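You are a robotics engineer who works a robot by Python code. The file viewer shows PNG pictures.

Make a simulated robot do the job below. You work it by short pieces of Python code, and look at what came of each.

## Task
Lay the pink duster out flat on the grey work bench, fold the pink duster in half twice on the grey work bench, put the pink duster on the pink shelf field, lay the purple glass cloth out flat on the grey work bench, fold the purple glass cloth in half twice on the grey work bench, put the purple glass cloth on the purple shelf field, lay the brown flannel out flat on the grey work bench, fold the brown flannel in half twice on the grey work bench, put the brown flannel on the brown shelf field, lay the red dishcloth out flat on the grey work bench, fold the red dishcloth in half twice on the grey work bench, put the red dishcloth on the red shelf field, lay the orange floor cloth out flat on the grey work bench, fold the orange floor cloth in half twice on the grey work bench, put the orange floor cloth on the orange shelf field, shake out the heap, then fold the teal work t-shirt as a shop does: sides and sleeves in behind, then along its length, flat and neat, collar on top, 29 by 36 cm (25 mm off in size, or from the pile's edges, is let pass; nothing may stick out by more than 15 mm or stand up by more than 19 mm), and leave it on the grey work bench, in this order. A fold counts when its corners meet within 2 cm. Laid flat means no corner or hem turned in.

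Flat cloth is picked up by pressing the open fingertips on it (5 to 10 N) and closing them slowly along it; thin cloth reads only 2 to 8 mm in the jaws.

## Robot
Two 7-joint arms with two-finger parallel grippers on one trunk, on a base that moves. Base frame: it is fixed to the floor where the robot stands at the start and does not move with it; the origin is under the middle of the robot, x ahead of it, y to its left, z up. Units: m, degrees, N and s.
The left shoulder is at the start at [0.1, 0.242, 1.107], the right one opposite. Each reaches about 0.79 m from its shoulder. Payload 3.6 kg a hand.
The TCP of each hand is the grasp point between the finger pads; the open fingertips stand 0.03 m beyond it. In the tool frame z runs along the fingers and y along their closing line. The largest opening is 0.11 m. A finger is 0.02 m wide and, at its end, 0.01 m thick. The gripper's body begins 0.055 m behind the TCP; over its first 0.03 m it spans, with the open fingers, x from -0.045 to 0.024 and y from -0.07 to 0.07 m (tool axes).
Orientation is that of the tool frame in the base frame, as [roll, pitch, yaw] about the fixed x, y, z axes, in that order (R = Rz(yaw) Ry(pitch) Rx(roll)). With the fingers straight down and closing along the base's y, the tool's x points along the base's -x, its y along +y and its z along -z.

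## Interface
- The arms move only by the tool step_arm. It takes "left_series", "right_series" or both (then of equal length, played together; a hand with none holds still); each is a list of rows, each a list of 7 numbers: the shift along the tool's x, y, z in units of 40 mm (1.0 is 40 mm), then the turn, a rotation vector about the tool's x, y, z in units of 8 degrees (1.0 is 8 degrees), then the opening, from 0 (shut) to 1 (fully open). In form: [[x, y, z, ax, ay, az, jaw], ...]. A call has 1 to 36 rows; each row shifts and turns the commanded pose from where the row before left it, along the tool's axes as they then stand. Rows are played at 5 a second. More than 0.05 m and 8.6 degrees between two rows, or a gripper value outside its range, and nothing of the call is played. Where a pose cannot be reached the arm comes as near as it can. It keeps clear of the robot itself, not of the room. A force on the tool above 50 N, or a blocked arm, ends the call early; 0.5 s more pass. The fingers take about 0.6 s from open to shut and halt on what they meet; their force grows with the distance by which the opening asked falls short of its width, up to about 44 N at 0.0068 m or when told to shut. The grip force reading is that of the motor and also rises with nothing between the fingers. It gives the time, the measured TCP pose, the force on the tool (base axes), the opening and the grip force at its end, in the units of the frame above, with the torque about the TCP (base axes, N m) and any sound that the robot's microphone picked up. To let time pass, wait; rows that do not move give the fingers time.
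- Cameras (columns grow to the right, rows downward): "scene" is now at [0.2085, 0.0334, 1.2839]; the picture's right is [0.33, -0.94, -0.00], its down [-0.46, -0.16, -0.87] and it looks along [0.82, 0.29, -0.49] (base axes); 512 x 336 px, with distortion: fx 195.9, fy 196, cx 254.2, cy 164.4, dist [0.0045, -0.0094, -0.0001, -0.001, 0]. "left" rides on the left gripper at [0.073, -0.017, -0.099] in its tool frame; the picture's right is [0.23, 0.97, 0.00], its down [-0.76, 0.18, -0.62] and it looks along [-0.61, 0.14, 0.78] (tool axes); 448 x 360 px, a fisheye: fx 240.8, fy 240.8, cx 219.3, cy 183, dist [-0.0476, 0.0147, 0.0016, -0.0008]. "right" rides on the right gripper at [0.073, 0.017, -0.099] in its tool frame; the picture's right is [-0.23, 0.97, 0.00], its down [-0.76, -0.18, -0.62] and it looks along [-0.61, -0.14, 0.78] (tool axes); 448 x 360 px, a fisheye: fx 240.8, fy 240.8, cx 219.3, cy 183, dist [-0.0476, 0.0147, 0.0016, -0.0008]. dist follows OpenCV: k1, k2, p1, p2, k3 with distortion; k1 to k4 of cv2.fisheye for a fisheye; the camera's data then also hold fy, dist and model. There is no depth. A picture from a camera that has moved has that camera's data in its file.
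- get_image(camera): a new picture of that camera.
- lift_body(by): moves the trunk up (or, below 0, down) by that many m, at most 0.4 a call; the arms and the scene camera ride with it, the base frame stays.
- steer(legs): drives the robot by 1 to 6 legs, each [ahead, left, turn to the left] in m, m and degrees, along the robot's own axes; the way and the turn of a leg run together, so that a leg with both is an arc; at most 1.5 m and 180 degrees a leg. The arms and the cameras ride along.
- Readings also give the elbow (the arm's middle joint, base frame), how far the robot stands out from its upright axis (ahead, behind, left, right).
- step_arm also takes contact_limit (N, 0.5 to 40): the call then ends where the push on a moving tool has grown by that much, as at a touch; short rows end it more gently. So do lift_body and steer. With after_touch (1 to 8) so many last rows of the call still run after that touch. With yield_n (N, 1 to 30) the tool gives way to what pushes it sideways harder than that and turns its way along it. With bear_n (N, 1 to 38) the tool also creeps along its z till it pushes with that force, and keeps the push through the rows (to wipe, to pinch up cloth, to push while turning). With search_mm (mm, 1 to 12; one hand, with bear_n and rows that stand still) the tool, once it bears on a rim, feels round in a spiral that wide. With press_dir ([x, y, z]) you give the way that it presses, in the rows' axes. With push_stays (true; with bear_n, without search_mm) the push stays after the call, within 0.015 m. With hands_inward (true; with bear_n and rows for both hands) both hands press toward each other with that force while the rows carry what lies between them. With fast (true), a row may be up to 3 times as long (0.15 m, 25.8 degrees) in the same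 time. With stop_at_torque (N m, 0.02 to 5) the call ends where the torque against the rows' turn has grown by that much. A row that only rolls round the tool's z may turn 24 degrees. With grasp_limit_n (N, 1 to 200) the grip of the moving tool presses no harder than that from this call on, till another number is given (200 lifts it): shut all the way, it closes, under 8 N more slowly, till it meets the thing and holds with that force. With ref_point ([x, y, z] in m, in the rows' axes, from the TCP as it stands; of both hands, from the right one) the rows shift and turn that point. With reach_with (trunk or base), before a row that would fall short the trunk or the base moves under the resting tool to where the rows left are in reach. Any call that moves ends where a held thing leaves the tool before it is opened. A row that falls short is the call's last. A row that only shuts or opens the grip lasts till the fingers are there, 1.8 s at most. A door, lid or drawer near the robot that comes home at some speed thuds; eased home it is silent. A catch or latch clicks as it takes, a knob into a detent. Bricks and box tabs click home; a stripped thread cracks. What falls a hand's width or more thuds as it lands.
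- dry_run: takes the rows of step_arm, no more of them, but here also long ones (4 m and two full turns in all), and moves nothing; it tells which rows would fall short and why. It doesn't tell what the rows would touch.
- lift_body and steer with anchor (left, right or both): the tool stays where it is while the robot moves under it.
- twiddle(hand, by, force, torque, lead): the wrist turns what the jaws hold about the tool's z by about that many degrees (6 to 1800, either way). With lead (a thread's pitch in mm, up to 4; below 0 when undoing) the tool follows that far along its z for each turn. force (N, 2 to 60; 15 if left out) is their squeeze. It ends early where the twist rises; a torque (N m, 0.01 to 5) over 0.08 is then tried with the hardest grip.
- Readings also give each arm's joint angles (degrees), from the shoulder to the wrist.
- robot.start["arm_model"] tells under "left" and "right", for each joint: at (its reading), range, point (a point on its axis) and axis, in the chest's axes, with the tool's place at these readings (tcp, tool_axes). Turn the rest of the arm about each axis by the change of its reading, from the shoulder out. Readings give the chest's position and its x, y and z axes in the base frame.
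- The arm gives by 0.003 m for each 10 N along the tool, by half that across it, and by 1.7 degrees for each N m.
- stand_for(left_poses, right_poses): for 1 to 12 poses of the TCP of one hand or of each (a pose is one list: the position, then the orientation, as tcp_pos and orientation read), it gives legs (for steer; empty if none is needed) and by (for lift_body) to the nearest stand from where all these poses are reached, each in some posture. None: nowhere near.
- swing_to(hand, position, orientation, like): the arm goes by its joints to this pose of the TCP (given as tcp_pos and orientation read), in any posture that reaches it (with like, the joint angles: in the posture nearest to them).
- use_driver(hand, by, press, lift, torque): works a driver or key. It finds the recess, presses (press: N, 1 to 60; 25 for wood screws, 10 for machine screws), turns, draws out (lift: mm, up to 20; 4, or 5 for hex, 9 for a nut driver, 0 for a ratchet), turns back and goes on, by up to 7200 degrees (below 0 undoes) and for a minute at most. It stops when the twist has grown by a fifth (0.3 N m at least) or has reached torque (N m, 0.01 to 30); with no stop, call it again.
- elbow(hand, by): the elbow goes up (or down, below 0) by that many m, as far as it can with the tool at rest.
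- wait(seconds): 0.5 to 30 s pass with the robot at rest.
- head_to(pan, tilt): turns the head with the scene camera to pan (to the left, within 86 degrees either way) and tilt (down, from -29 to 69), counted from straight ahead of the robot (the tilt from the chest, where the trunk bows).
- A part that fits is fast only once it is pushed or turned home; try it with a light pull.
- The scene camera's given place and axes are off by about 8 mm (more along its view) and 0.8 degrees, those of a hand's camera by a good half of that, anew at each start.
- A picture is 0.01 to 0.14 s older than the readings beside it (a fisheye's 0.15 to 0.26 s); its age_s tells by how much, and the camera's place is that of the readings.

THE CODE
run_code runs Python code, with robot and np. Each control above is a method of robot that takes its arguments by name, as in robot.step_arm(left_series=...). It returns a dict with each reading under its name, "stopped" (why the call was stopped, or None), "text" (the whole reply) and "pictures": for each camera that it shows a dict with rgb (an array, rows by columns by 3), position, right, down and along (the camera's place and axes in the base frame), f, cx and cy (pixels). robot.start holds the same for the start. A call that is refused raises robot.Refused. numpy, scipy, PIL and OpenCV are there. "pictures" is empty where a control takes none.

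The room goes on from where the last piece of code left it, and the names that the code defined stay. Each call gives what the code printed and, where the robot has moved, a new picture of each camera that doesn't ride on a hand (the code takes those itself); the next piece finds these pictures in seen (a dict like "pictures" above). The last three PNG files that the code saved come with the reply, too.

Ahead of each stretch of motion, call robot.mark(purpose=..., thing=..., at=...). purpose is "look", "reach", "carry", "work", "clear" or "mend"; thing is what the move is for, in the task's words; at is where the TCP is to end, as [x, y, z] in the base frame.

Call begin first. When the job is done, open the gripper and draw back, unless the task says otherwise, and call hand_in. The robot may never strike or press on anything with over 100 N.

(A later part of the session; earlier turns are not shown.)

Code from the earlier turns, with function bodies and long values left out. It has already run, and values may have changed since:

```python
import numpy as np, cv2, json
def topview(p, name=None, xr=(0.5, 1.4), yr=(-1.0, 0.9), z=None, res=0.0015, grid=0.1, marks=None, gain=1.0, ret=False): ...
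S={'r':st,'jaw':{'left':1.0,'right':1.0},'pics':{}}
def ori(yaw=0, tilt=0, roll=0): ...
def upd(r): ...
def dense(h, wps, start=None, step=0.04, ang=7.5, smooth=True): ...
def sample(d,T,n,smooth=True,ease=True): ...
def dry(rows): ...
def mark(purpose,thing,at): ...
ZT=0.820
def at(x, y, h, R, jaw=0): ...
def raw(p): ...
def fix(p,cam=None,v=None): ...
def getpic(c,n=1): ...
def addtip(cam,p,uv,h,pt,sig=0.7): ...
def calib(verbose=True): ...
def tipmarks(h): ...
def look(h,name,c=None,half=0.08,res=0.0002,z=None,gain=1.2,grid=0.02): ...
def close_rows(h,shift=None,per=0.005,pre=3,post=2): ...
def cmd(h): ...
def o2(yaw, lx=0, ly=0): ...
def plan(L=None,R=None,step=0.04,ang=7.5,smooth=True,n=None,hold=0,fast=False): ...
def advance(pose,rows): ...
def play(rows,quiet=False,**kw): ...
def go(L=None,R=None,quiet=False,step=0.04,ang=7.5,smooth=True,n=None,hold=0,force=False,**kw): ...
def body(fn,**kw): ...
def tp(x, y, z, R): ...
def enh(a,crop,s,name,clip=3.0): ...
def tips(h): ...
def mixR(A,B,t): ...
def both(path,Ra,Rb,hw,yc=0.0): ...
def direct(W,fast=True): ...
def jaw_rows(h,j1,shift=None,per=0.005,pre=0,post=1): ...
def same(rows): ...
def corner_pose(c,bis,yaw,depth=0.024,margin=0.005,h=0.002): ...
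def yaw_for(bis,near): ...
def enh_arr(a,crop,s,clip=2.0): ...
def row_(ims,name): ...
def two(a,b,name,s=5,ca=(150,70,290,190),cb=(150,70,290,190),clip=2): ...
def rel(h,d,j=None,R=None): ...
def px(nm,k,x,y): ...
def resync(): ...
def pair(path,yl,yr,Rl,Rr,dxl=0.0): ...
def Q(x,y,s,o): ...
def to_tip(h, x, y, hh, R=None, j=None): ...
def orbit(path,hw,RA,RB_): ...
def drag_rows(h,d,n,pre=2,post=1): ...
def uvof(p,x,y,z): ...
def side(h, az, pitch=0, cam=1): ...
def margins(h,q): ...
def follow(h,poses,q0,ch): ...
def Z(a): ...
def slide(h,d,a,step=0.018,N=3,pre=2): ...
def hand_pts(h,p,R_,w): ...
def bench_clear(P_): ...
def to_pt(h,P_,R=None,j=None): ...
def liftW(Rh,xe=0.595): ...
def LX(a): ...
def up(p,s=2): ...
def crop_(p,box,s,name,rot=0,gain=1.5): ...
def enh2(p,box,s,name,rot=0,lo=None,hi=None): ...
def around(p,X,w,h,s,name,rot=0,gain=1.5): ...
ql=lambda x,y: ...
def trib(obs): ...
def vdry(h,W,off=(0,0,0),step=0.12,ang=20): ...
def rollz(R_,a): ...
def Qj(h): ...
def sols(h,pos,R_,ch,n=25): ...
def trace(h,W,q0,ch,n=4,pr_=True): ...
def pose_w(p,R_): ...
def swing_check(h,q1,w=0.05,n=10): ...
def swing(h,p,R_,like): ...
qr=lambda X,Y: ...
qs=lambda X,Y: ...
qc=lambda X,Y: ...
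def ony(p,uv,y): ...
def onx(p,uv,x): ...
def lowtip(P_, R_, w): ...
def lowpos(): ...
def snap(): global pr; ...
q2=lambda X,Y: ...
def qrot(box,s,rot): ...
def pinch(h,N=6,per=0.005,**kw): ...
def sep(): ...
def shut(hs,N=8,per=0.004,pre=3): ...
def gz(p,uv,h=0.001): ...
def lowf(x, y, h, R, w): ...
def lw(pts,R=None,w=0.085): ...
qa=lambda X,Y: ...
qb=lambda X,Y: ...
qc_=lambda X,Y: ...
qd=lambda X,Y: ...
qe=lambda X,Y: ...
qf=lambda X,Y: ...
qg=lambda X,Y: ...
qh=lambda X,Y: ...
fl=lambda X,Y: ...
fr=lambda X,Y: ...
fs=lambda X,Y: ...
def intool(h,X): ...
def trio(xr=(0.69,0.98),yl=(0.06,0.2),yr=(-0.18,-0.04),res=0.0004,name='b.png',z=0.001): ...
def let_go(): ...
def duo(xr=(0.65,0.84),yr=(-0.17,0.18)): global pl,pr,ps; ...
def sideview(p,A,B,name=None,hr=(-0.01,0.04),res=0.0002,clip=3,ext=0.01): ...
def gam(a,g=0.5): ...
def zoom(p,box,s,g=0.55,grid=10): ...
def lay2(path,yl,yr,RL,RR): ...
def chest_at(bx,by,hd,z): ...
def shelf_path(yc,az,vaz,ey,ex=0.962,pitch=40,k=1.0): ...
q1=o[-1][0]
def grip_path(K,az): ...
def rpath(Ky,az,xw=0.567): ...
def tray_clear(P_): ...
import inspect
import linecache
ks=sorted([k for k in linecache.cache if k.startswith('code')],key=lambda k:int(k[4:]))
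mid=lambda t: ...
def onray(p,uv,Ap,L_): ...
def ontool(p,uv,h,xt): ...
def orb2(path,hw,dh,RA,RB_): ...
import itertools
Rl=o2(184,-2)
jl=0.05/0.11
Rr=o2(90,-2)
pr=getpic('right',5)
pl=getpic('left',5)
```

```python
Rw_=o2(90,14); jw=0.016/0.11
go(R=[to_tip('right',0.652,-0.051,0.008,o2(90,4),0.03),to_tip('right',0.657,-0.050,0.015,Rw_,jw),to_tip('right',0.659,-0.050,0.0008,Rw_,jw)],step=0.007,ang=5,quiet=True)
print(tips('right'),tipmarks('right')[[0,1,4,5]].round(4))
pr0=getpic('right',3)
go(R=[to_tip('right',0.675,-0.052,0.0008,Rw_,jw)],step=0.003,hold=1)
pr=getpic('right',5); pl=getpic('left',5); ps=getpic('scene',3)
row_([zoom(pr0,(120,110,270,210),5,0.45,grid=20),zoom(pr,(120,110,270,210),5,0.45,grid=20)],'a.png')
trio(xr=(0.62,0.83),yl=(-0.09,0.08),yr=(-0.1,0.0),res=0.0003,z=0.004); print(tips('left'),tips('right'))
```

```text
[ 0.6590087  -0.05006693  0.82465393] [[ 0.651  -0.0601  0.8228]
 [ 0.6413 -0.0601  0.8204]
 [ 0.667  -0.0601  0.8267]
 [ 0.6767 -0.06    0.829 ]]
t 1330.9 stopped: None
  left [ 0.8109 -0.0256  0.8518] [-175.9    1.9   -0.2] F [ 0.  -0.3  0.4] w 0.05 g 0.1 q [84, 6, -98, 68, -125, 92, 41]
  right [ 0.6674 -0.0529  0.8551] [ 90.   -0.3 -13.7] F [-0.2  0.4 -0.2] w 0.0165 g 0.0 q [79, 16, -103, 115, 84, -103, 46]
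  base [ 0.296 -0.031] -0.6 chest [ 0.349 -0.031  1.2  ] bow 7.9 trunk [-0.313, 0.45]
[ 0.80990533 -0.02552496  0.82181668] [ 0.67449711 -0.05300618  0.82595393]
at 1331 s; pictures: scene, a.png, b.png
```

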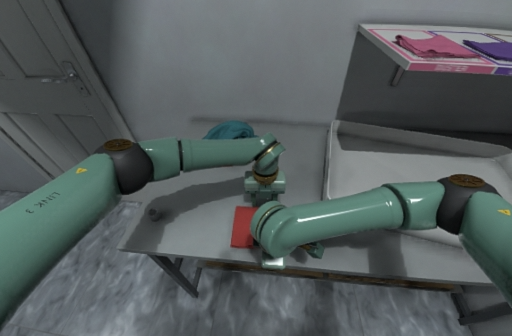

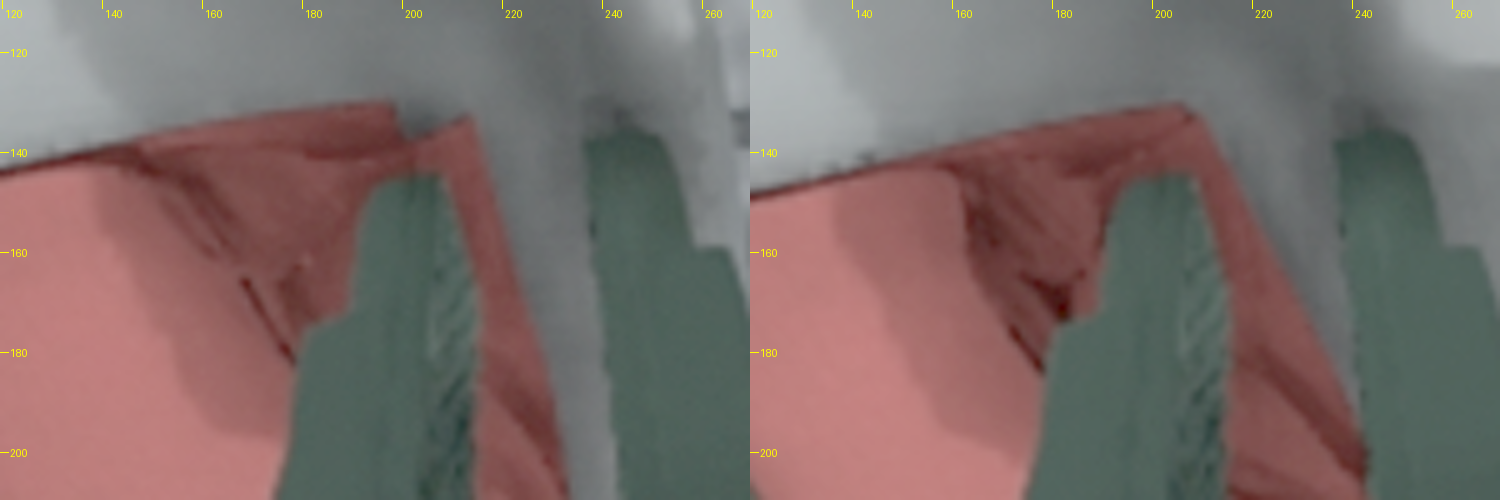

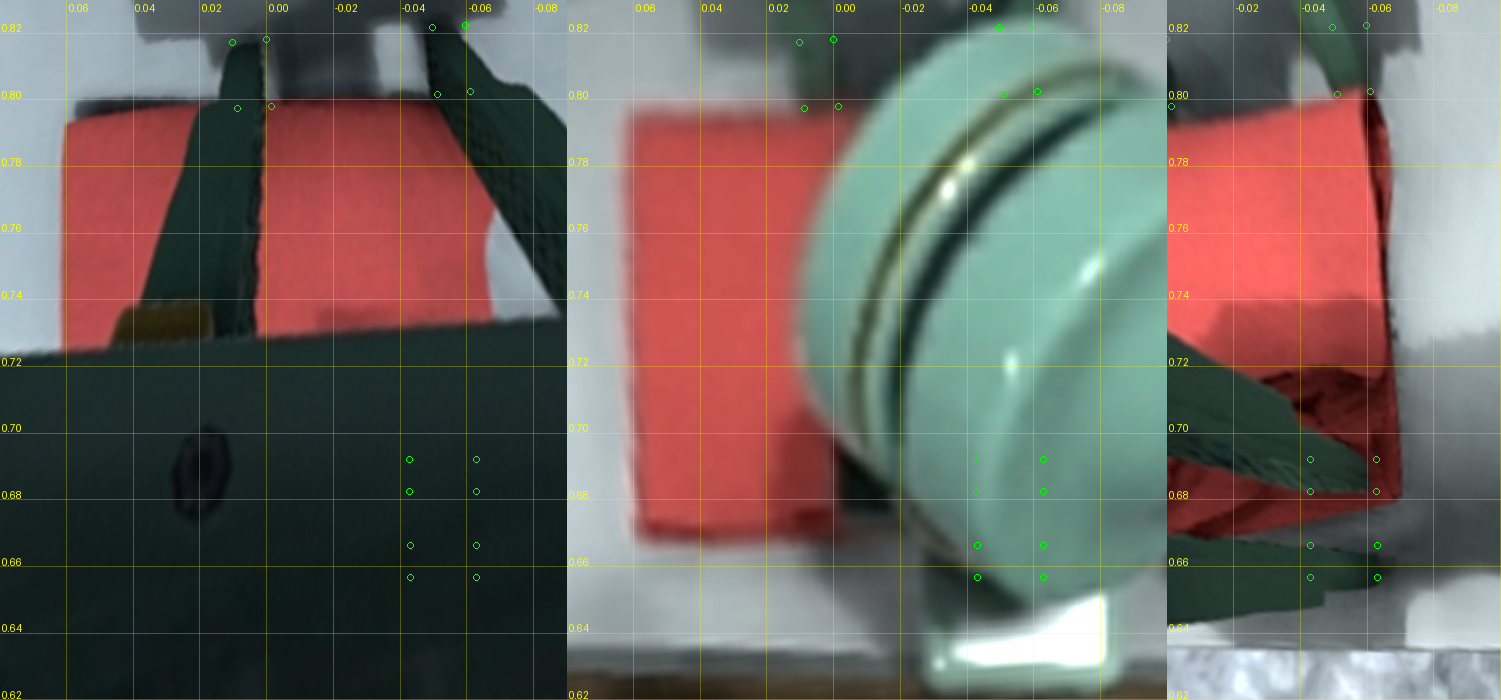

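```python
mark('mend','red dishcloth',(0.66,-0.07,0.89))
go(R=[rel('right',(-0.003,0,0.008)),(at(0.668,-0.075,0.035,o2(88,4),0.3),o2(88,4),0.3),(at(0.69,-0.092,0.04,ori(85,10),0.6),ori(85,10),0.6)],L=[rel('left',(0.002,0,0.012)),(at(0.805,-0.015,0.04,Rl,jl),Rl,jl),(at(0.79,-0.012,0.05,Rl,jl),Rl,jl)],step=0.015,hold=2)
pr=getpic('right',6); pl=getpic('left',6); ps=getpic('scene',5)
zoom(pr,(150,120,300,240),7,0.45,grid=10).save('a.png'); zoom(pl,(180,130,320,250),7,0.5,grid=10).save('c.png')
trio(xr=(0.62,0.83),yl=(-0.09,0.08),yr=(-0.1,0.02),res=0.0003,z=0.006); print(tips('left'),tips('right'))
```

```text
t 1332.7 stopped: None
  left [ 0.7914 -0.0122  0.9009] [-175.8    1.9   -0.2] F [ 0.2 -0.1 -0.1] w 0.05 g 0.1 q [89, 12, -98, 81, -124, 96, 46]
  right [ 0.6895 -0.0994  0.893 ] [84.9 10.1  0.1] F [-0.2  0.2 -0.1] w 0.0663 g 0.1 q [79, 32, -91, 116, 98, -92, 26]
  base [ 0.296 -0.031] -0.6 chest [ 0.349 -0.031  1.2  ] bow 7.9 trunk [-0.313, 0.45]
[ 0.79038883 -0.01219973  0.87091668] [ 0.68992446 -0.09413884  0.86346495]
at 1333 s; pictures: scene, a.png, c.png, b.png
```

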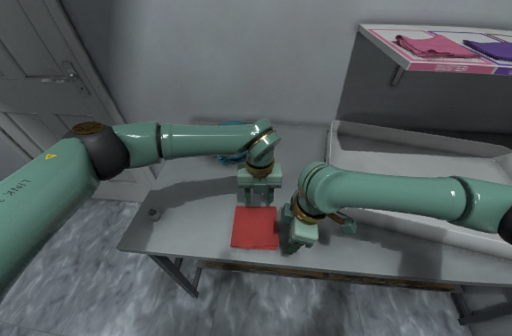

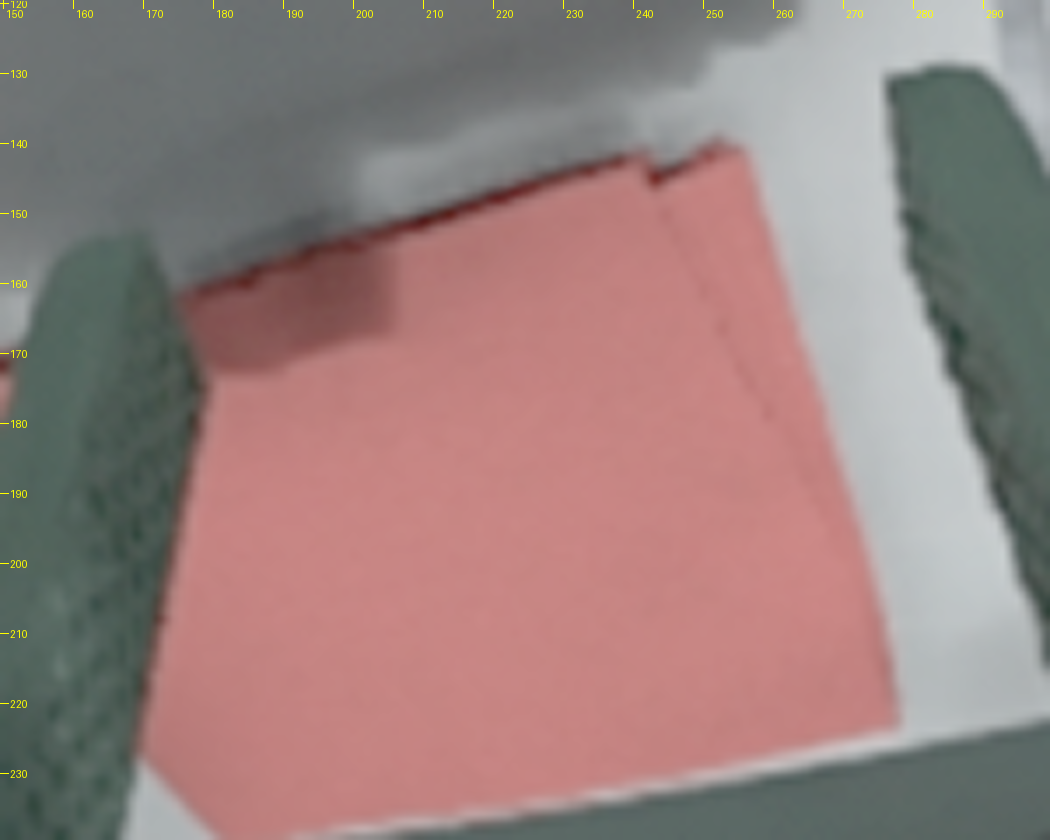

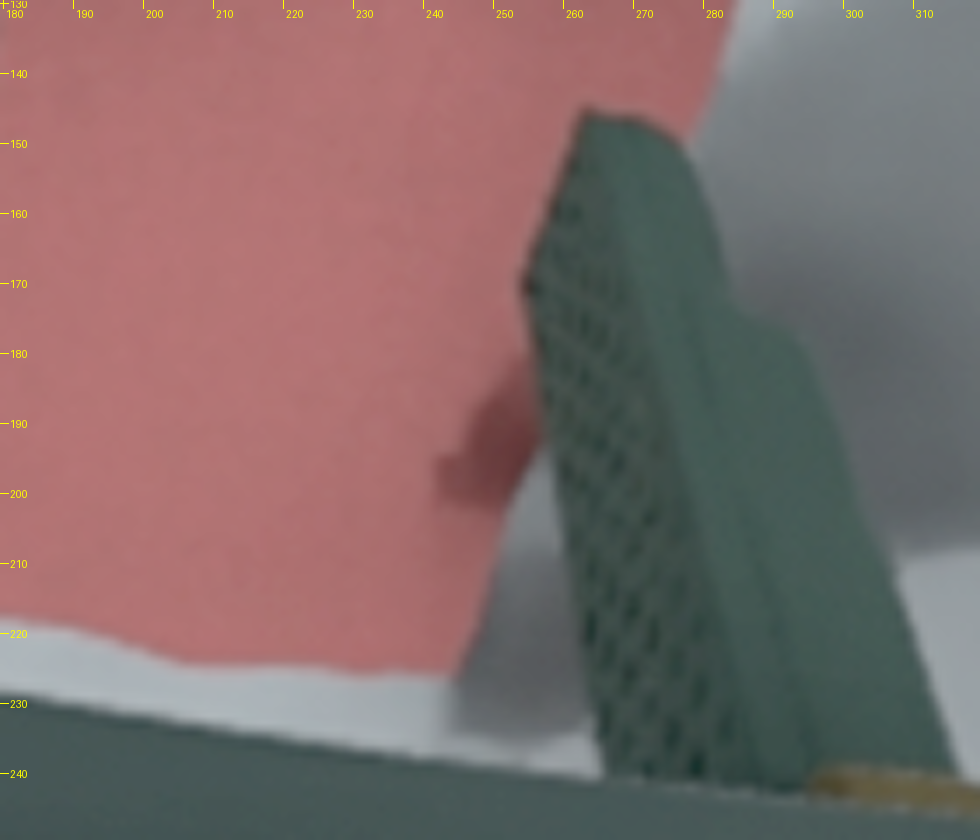

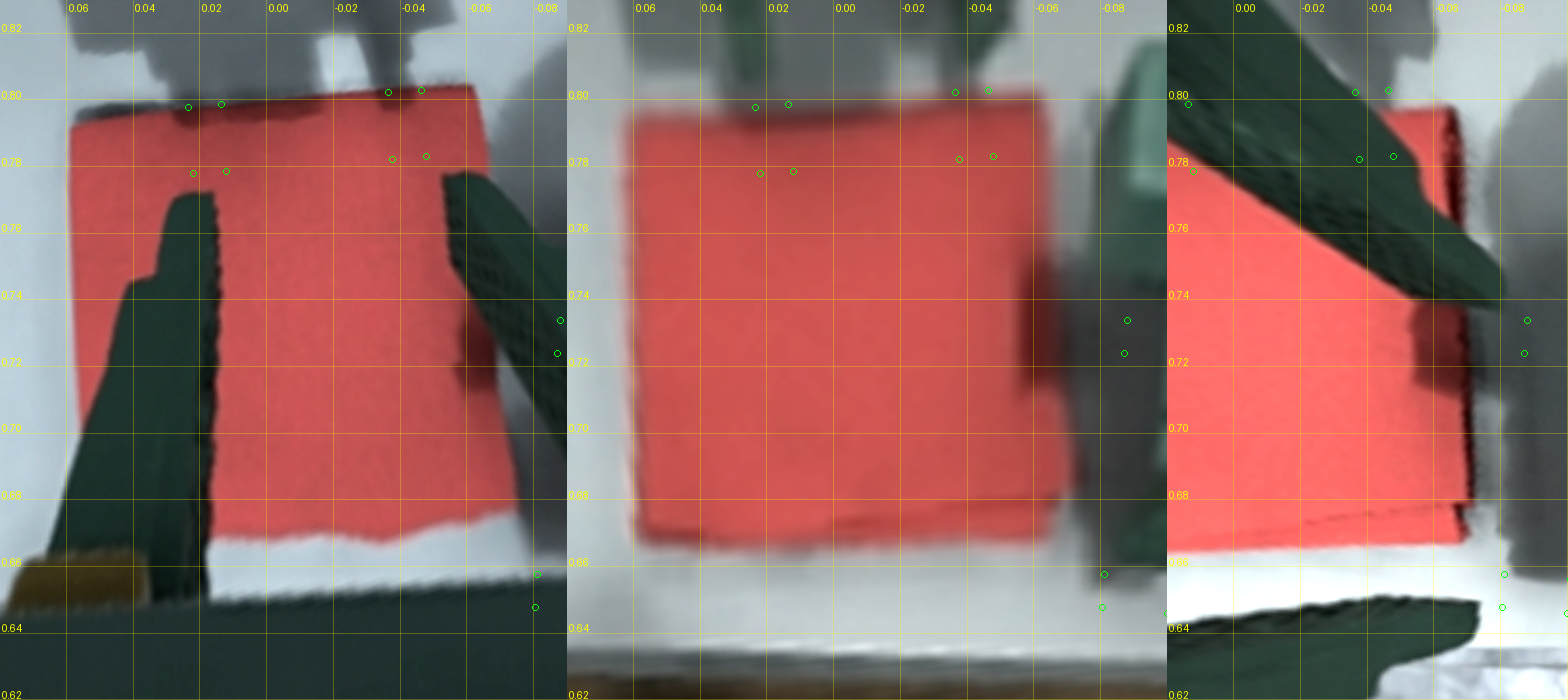

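```python
C={'O2':gz(pr,(242,140.5),0.001)[0],'I2':gz(pr,(252.5,139.3),0.003)[0],'I1':gz(pr,(256,141),0.005)[0],'O1':gz(pr,(241,142.5),0.007)[0]}
print({k:v.round(4) for k,v in C.items()}); print(max(np.linalg.norm(C[a_]-C[b_]) for a_,b_ in itertools.combinations(C,2)))
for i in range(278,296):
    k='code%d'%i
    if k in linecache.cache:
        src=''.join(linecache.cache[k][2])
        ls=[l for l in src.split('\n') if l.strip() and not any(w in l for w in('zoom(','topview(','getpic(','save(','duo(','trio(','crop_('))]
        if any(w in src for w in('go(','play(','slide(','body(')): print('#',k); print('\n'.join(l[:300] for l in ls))
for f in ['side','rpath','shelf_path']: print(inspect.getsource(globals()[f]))
```

```text
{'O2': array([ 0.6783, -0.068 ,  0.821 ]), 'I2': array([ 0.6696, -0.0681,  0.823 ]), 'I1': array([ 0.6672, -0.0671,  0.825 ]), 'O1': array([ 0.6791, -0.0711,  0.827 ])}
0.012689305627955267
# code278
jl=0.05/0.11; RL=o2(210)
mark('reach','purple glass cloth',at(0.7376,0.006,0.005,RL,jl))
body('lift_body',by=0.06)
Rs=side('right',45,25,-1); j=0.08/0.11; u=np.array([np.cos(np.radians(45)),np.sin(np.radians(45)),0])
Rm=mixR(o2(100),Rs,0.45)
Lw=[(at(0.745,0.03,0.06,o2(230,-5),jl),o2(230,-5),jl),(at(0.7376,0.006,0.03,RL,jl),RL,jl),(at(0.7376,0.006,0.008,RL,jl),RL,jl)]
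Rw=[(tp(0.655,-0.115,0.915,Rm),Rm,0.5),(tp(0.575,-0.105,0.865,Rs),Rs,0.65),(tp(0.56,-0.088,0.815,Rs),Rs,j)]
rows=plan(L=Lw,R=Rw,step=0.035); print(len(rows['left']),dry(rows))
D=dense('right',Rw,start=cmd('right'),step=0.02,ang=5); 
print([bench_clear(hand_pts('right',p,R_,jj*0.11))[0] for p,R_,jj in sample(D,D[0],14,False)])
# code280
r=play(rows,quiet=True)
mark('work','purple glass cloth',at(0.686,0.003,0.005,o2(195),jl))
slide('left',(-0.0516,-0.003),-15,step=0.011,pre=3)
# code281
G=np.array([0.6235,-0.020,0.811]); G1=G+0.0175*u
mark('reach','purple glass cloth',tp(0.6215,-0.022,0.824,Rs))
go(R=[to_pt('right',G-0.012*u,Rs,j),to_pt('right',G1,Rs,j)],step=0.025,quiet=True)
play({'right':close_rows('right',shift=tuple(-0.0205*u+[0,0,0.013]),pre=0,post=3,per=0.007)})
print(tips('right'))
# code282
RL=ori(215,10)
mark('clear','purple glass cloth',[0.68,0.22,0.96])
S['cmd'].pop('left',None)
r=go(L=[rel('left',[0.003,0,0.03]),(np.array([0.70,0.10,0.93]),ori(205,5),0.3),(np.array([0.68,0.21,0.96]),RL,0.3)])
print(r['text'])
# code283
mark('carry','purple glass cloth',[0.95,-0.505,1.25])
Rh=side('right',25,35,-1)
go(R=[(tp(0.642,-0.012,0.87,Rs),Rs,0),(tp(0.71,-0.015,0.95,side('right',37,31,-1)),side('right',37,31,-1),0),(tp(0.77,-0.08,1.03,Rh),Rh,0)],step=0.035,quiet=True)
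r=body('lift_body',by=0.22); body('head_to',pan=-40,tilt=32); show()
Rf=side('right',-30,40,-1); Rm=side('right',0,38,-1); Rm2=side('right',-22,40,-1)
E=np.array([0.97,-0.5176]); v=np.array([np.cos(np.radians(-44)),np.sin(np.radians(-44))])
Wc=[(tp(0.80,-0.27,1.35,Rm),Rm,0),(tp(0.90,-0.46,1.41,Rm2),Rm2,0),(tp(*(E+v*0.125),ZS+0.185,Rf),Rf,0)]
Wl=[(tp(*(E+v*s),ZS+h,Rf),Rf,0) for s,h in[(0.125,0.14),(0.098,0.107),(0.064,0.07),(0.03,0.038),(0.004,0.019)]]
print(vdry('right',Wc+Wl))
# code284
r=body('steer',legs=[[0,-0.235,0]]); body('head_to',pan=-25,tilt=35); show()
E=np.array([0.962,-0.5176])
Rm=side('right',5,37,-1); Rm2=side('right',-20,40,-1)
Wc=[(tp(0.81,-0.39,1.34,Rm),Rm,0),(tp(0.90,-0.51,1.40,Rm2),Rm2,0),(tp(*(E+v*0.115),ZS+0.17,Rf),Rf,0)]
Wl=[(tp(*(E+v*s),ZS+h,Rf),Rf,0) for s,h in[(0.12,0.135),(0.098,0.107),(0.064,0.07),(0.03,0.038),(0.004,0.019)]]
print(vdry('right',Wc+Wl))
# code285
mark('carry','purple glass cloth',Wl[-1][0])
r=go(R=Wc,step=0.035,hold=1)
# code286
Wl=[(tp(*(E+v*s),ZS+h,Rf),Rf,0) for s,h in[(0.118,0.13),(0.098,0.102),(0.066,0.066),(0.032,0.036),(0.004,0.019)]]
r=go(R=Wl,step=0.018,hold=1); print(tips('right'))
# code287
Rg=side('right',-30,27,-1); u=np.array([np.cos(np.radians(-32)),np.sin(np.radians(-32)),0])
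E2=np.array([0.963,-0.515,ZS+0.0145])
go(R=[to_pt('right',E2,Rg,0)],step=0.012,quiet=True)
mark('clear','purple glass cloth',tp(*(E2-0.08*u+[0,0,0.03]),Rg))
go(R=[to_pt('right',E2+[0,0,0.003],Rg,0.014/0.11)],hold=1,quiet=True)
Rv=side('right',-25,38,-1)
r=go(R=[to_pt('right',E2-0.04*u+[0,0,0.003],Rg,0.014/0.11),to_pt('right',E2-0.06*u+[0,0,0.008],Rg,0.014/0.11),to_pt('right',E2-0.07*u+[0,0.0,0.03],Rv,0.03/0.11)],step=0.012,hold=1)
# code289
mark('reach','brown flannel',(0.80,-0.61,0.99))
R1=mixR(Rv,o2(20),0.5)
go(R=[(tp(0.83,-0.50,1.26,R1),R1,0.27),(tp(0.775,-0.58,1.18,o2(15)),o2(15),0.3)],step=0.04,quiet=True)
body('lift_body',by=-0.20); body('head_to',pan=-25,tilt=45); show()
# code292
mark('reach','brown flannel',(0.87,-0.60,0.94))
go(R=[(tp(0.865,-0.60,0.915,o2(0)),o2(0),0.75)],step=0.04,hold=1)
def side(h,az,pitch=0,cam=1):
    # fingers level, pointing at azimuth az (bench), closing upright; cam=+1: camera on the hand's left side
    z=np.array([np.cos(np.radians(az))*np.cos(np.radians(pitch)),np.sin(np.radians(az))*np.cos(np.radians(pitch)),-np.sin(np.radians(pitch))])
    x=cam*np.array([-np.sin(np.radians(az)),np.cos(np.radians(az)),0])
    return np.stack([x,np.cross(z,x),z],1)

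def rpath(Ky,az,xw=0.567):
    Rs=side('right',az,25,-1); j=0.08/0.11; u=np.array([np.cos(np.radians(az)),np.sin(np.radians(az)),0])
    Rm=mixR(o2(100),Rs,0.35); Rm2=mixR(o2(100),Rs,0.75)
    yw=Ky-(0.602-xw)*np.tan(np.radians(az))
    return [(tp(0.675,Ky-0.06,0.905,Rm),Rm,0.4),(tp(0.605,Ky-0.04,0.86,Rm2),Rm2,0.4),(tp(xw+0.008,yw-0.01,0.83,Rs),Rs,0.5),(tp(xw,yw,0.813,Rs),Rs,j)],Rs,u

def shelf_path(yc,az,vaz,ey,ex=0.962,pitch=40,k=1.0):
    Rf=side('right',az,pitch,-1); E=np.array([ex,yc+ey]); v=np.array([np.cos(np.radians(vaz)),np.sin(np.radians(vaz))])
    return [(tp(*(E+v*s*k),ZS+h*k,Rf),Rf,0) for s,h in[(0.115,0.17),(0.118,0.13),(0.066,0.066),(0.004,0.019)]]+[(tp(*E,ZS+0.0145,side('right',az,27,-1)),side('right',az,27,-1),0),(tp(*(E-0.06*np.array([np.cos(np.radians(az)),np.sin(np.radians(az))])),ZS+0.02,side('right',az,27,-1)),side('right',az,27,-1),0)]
at 1333 s; pictures: none, as the robot has not moved
```

```python
print([ (k,v) for k,v in S['r'].items() if 'stand' in k or 'out' in k or 'extent' in k])
print([l for l in S['r']['text'].split('\n') if 'stands out' in l or 'ahead' in l])
q0=[60,30,-60,70,60,-60,60]
import io,contextlib
def test(bx,by,hd,z,W,q0):
    with contextlib.redirect_stdout(io.StringIO()):
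        o=trace('right',W,q0,chest_at(bx,by,hd,z))
    return max(e for q,e in o),o
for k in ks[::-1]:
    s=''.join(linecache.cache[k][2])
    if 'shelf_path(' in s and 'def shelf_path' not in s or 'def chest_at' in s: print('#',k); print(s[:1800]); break
```

```text
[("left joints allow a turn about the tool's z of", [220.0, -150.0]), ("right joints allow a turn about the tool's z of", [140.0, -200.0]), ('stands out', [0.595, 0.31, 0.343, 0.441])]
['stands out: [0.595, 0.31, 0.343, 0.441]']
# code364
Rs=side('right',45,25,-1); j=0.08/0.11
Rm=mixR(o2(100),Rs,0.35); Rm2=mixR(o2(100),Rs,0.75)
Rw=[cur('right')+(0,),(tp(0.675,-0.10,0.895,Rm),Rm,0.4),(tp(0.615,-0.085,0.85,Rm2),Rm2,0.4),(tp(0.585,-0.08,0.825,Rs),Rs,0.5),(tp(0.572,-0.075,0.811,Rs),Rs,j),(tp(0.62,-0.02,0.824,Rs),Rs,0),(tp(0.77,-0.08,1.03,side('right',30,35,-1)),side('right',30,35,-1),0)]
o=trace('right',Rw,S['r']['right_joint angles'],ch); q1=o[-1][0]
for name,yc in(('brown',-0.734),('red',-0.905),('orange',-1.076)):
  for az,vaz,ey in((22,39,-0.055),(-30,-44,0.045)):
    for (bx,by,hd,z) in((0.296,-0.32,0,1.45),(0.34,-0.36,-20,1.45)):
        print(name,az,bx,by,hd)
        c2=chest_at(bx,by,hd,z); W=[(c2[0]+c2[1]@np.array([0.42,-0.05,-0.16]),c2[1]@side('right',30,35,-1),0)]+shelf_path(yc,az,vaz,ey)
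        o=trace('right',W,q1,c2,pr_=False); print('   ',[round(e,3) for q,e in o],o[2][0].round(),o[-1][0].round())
at 1333 s; pictures: none, as the robot has not moved
```

```python
print(q1.round())
for name,yc,ex in(('red',-0.905,0.955),('orange',-1.076,0.945)):
  for az,vaz,ey in((-32,-44,0.045),(-44,-44,0.045)):
    for (bx,by,hd,z) in((0.337,-0.30,0,1.45),(0.36,-0.33,0,1.45),(0.36,-0.33,15,1.45),(0.385,-0.33,15,1.45),(0.385,-0.33,28,1.45),(0.385,-0.36,28,1.45)):
        c2=chest_at(bx,by,hd,z); W=[(c2[0]+c2[1]@np.array([0.42,-0.05,-0.16]),c2[1]@side('right',25,35,-1),0),(np.array([0.82,-0.6,1.40]),side('right',-5,38,-1),0)]+shelf_path(yc,az,vaz,ey,ex=ex)
        o=trace('right',W,q1,c2,pr_=False); print(name,az,bx,by,hd,'   ',[round(float(e),3) for q,e in o],o[3][0].round(),o[-1][0].round())
```

```text
[  57.   34.  -57.  138.   58. -103.   -8.]
red -32 0.337 -0.3 0     [0.0, 0.0, 0.001, 0.001, 0.042, 0.089, 0.119, 0.169] [ 89.  34. -38.  11.  50. -56. -69.] [ 82.  24. -35.   4.  34. -63. -49.]
red -32 0.36 -0.33 0     [0.0, 0.0, 0.0, 0.0, 0.0, 0.0, 0.0, 0.0] [ 72.  46. -34.  50.  53. -77. -46.] [ 22.  67. -29. 112.  32. -81.   7.]
red -32 0.36 -0.33 15     [0.0, 0.038, 0.0, 0.0, 0.0, 0.0, 0.0, 0.0] [ 43.  52.  18.  69.  44. -94. -52.] [ -6.  26.  37. 122.  28. -85. -41.]
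red -32 0.385 -0.33 15     [0.0, 0.051, 0.0, 0.0, 0.0, 0.0, 0.0, 0.0] [  38.   50.   25.   77.   46. -100.  -52.] [ -7.  20.  42. 127.  30. -86. -47.]
red -32 0.385 -0.33 28     [0.0, 0.089, 0.011, 0.0, 0.0, 0.0, 0.0, 0.0] [  19.   53.   58.   83.   47. -106.  -58.] [ -6.  10.  70. 130.  39. -88. -65.]
red -32 0.385 -0.36 28     [0.0, 0.087, 0.022, 0.0, 0.0, 0.0, 0.0, 0.0] [  17.   51.   55.   89.   49. -110.  -52.] [ -9.   9.  64. 135.  35. -88. -57.]
red -44 0.337 -0.3 0     [0.0, 0.0, 0.006, 0.005, 0.036, 0.081, 0.104, 0.146] [ 90.  32. -44.  11.  41. -59. -48.] [ 77.  14. -42.   4.   9. -73.  -3.]
red -44 0.36 -0.33 0     [0.0, 0.0, 0.0, 0.0, 0.0, 0.0, 0.0, 0.0] [ 75.  42. -39.  46.  46. -81. -30.] [  33.   58.  -38.  108.   34. -101.   20.]
red -44 0.36 -0.33 15     [0.0, 0.038, 0.0, 0.0, 0.0, 0.0, 0.0, 0.0] [ 46.  54.   6.  68.  40. -96. -34.] [ -5.  36.  23. 120.  22. -99. -11.]
red -44 0.385 -0.33 15     [0.0, 0.051, 0.0, 0.0, 0.0, 0.0, 0.0, 0.0] [  39.   54.   14.   76.   42. -102.  -33.] [ -8.  31.  27. 125.  21. -99. -16.]
red -44 0.385 -0.33 28     [0.0, 0.089, 0.013, 0.0, 0.0, 0.0, 0.0, 0.0] [  13.   57.   50.   83.   44. -106.  -39.] [-14.  17.  55. 131.  22. -93. -34.]
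red -44 0.385 -0.36 28     [0.0, 0.087, 0.024, 0.0, 0.0, 0.0, 0.0, 0.0] [  12.   55.   48.   89.   46. -111.  -32.] [-16.  18.  48. 134.  20. -98. -25.]
orange -32 0.337 -0.3 0     [0.0, 0.0, 0.088, 0.089, 0.078, 0.033, 0.034, 0.087] [ 87.  44. -31.   9.  52. -45. -90.] [  75.   49.  -86.    4.  144.  -39. -122.]
orange -32 0.36 -0.33 0     [0.0, 0.0, 0.054, 0.054, 0.042, 0.043, 0.068, 0.119] [ 91.  43. -13.   4.  34. -48. -93.] [  73.   48.   -2.    4.   65.  -51. -119.]
orange -32 0.36 -0.33 15     [0.0, 0.038, 0.034, 0.036, 0.017, 0.066, 0.09, 0.135] [ 80.  64.   1.  17.  38. -59. -94.] [  52.   70.   14.    4.   91.  -64. -131.]
orange -32 0.385 -0.33 15     [0.0, 0.051, 0.013, 0.013, 0.031, 0.078, 0.102, 0.144] [ 80.  66.   0.  16.  41. -61. -94.] [  43.   73.   17.    4.  101.  -69. -134.]
orange -32 0.385 -0.33 28     [0.0, 0.089, 0.008, 0.008, 0.0, 0.0, 0.0, 0.0] [ -27.   94.   29.   11.  121.  -53. -100.] [-21.  28.  84.  99.  56. -70. -79.]
orange -32 0.385 -0.36 28     [0.0, 0.087, 0.007, 0.0, 0.0, 0.0, 0.0, 0.0] [ 21.  76.  58.  37.  48. -76. -86.] [  4.  24.  90. 106.  51. -87. -91.]
orange -44 0.337 -0.3 0     [0.0, 0.0, 0.084, 0.084, 0.072, 0.025, 0.0, 0.0] [ 80.  44. -16.  22.  28. -53. -68.] [ 24.  57.  -9.  78.  29. -61. -23.]
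orange -44 0.36 -0.33 0     [0.0, 0.0, 0.053, 0.052, 0.04, 0.045, 0.071, 0.124] [ 91.  41. -13.   4.  19. -47. -73.] [ 78.  36. -17.   4.  15. -48. -54.]
orange -44 0.36 -0.33 15     [0.0, 0.038, 0.024, 0.024, 0.011, 0.0, 0.0, 0.0] [ 78.  61.   0.  19.  26. -59. -75.] [ -6.  39.  47.  98.  29. -72. -44.]
orange -44 0.385 -0.33 15     [0.0, 0.051, 0.008, 0.007, 0.037, 0.086, 0.115, 0.166] [ 86.  62.  -6.  11.  26. -56. -77.] [ 71.  66.  -3.   4.  52. -61. -91.]
orange -44 0.385 -0.33 28     [0.0, 0.089, 0.001, 0.0, 0.0, 0.0, 0.0, 0.0] [-32.  96.  25.  15. 112. -50. -77.] [-19.  28.  76. 104.  37. -73. -57.]
orange -44 0.385 -0.36 28     [0.0, 0.087, 0.009, 0.0, 0.0, 0.0, 0.0, 0.0] [ 15.  74.  52.  43.  43. -76. -66.] [ -5.  22.  78. 110.  34. -80. -66.]
at 1333 s; pictures: none, as the robot has not moved
```

```python
jl=0.05/0.11; RL=o2(210)
mark('reach','red dishcloth',at(0.735,-0.005,0.005,RL,jl))
Rs=side('right',45,25,-1); j=0.08/0.11; u=np.array([np.cos(np.radians(45)),np.sin(np.radians(45)),0])
Rm=mixR(cmd('right')[1],Rs,0.45)
Lw=[(at(0.765,-0.008,0.045,o2(197),jl),o2(197),jl),(at(0.737,-0.005,0.03,RL,jl),RL,jl),(at(0.735,-0.005,0.013,RL,jl),RL,jl)]
Rw=[(tp(0.645,-0.115,0.905,Rm),Rm,0.6),(tp(0.575,-0.105,0.865,Rs),Rs,0.65),(tp(0.56,-0.090,0.815,Rs),Rs,j)]
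rows=plan(L=Lw,R=Rw,step=0.035); t=dry(rows); print(len(rows['left']),t)
D=dense('right',Rw,start=cmd('right'),step=0.02,ang=5)
print([round(float(bench_clear(hand_pts('right',p,R_,jj*0.11))[0]),3) for p,R_,jj in sample(D,D[0],14,False)])
```

```text
13 right hand would fall short: row 5, 6, 7, 8, 9, 10, 11, 12 (row 5: joint 4 at its end (1 is at the shoulder); short by 0.004 m and 2.0 degrees; another posture of the arm reaches the last pose; with reach_with the robot looks for a place from which the rows are in reach)
[0.043, 0.046, 0.05, 0.055, 0.061, 0.063, 0.057, 0.054, 0.055, 0.057, 0.062, 0.067, 0.071, 0.064]
at 1333 s; pictures: scene
```

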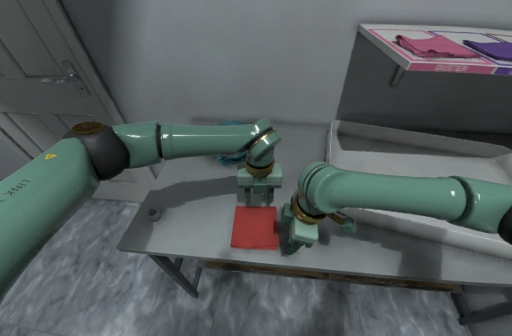

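```python
body('lift_body',by=0.05); S['cmd']={}
Rm=mixR(cmd('right')[1],Rs,0.45)
Lw=[(at(0.765,-0.008,0.07,o2(197),jl),o2(197),jl),(at(0.737,-0.005,0.035,RL,jl),RL,jl),(at(0.735,-0.005,0.013,RL,jl),RL,jl)]
Rw=[(tp(0.645,-0.105,0.895,Rm),Rm,0.6),(tp(0.58,-0.095,0.855,Rs),Rs,0.65),(tp(0.565,-0.085,0.815,Rs),Rs,j)]
rows=plan(L=Lw,R=Rw,step=0.035); t=dry(rows); print(len(rows['left']),t)
D=dense('right',Rw,start=cmd('right'),step=0.02,ang=5)
print([round(float(bench_clear(hand_pts('right',p,R_,jj*0.11))[0]),3) for p,R_,jj in sample(D,D[0],14,False)])
if 'every row' in t:
    play(rows,quiet=True)
    mark('work','red dishcloth',at(0.68,-0.002,0.005,o2(193),jl))
    slide('left',(-0.055,0.0035),-17,step=0.011,pre=4)
    pr=getpic('right',4); ps=getpic('scene',4); pl=getpic('left',3)
    crop_(pr,(100,30,400,260),4,'b.png',rot=-90,gain=1.5)
    topview(ps,'a.png',xr=(0.56,0.80),yr=(-0.13,0.11),res=0.00025,grid=0.02,gain=1.4,z=ZT+0.004)
```

```text
13 every row is in reach
[0.083, 0.077, 0.071, 0.065, 0.06, 0.055, 0.049, 0.046, 0.046, 0.049, 0.054, 0.059, 0.066, 0.06]
t 1339.3 stopped: None
  left [6.793e-01 5.000e-04 8.554e-01] [-166.9   -0.2    0. ] F [0.4 0.2 3.9] w 0.0498 g 0.0 q [79, 16, -109, 98, -135, 83, 78]
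  right [ 0.5455 -0.1034  0.8271] [ 1.351e+02 -1.000e-01 -6.480e+01] F [-0.4 -0.3 -0.6] w 0.0802 g 0.1 q [40, 45, -118, 120, -43, -62, 27]
  base [ 0.296 -0.031] -0.6 chest [ 0.333 -0.031  1.25 ] bow 5.6 trunk [-0.363, 0.4]
at 1339 s; pictures: scene, b.png, a.png
```

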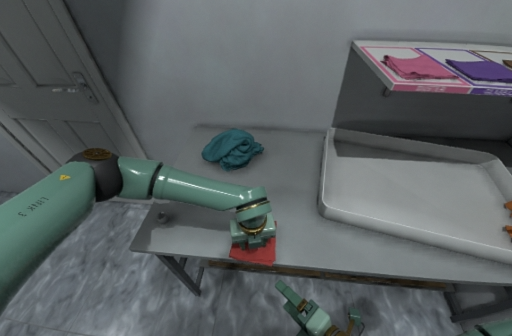

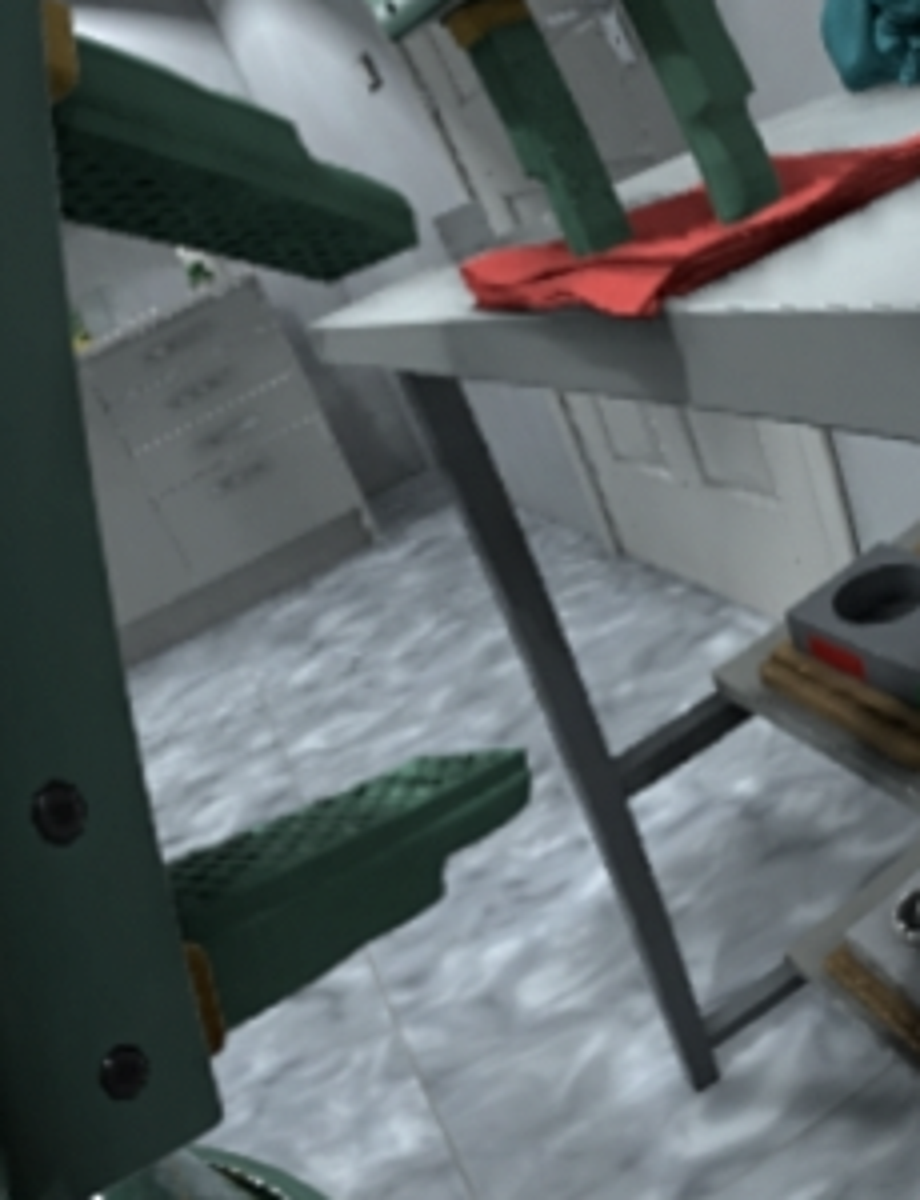

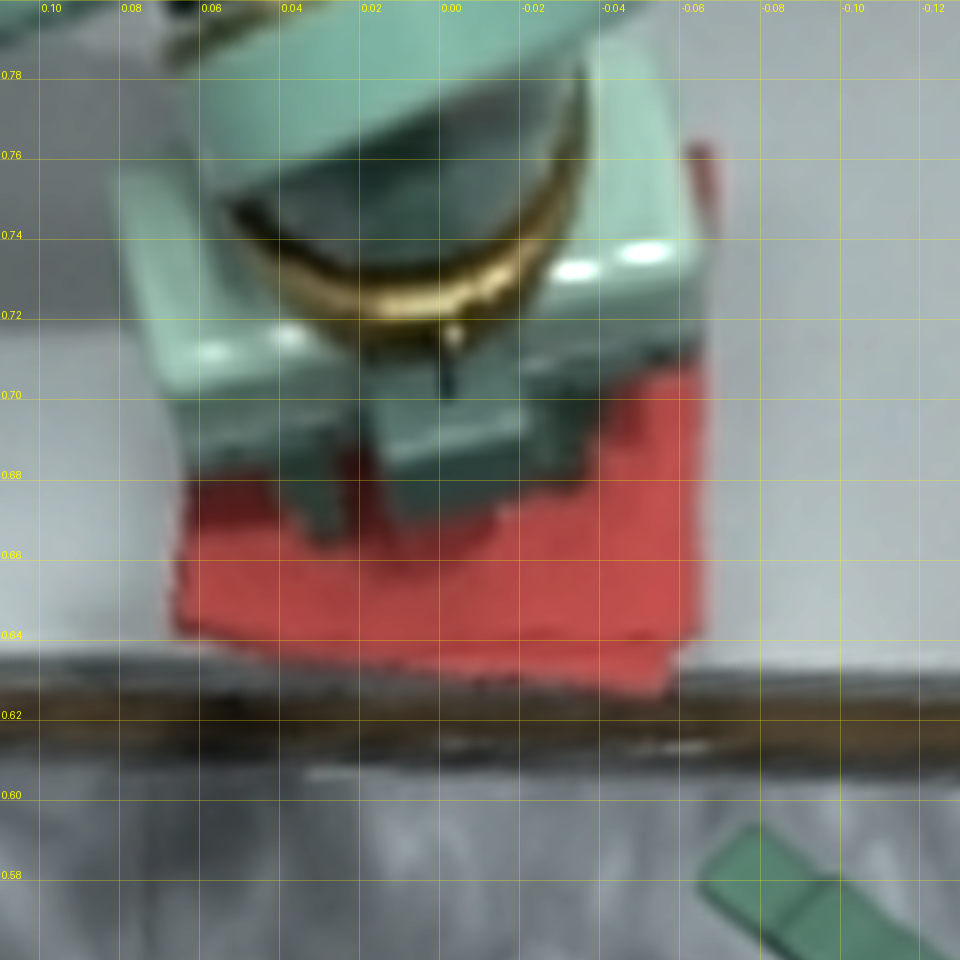

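```python
zoom(pr,(150,60,230,150),10,0.5,grid=10).rotate(-90,expand=True).save('c.png')
mark('work','red dishcloth',at(0.652,0.005,0.005,o2(184),jl))
S['cmd'].pop('left',None)
slide('left',(-0.025,0.006),-9,step=0.008,pre=1,N=3.5)
pr=getpic('right',4); ps=getpic('scene',4); pl=getpic('left',3)
zoom(pr,(130,70,260,200),8,0.5,grid=10).rotate(-90,expand=True).save('b.png')
topview(ps,'a.png',xr=(0.56,0.80),yr=(-0.13,0.11),res=0.00025,grid=0.02,gain=1.4,z=ZT+0.004)
```

```text
t 1340.8 stopped: None
  left [0.6539 0.0047 0.8545] [-1.761e+02 -1.000e-01  0.000e+00] F [ 0.2 -0.4  3.2] w 0.0501 g 0.1 q [80, 17, -111, 104, -136, 83, 75]
  right [ 0.5455 -0.1034  0.8271] [ 1.351e+02 -1.000e-01 -6.480e+01] F [0.4 0.  0.1] w 0.0802 g 0.0 q [40, 45, -118, 120, -43, -62, 27]
  base [ 0.296 -0.031] -0.6 chest [ 0.333 -0.031  1.25 ] bow 5.6 trunk [-0.363, 0.4]
at 1341 s; pictures: scene, c.png, b.png, a.png
```

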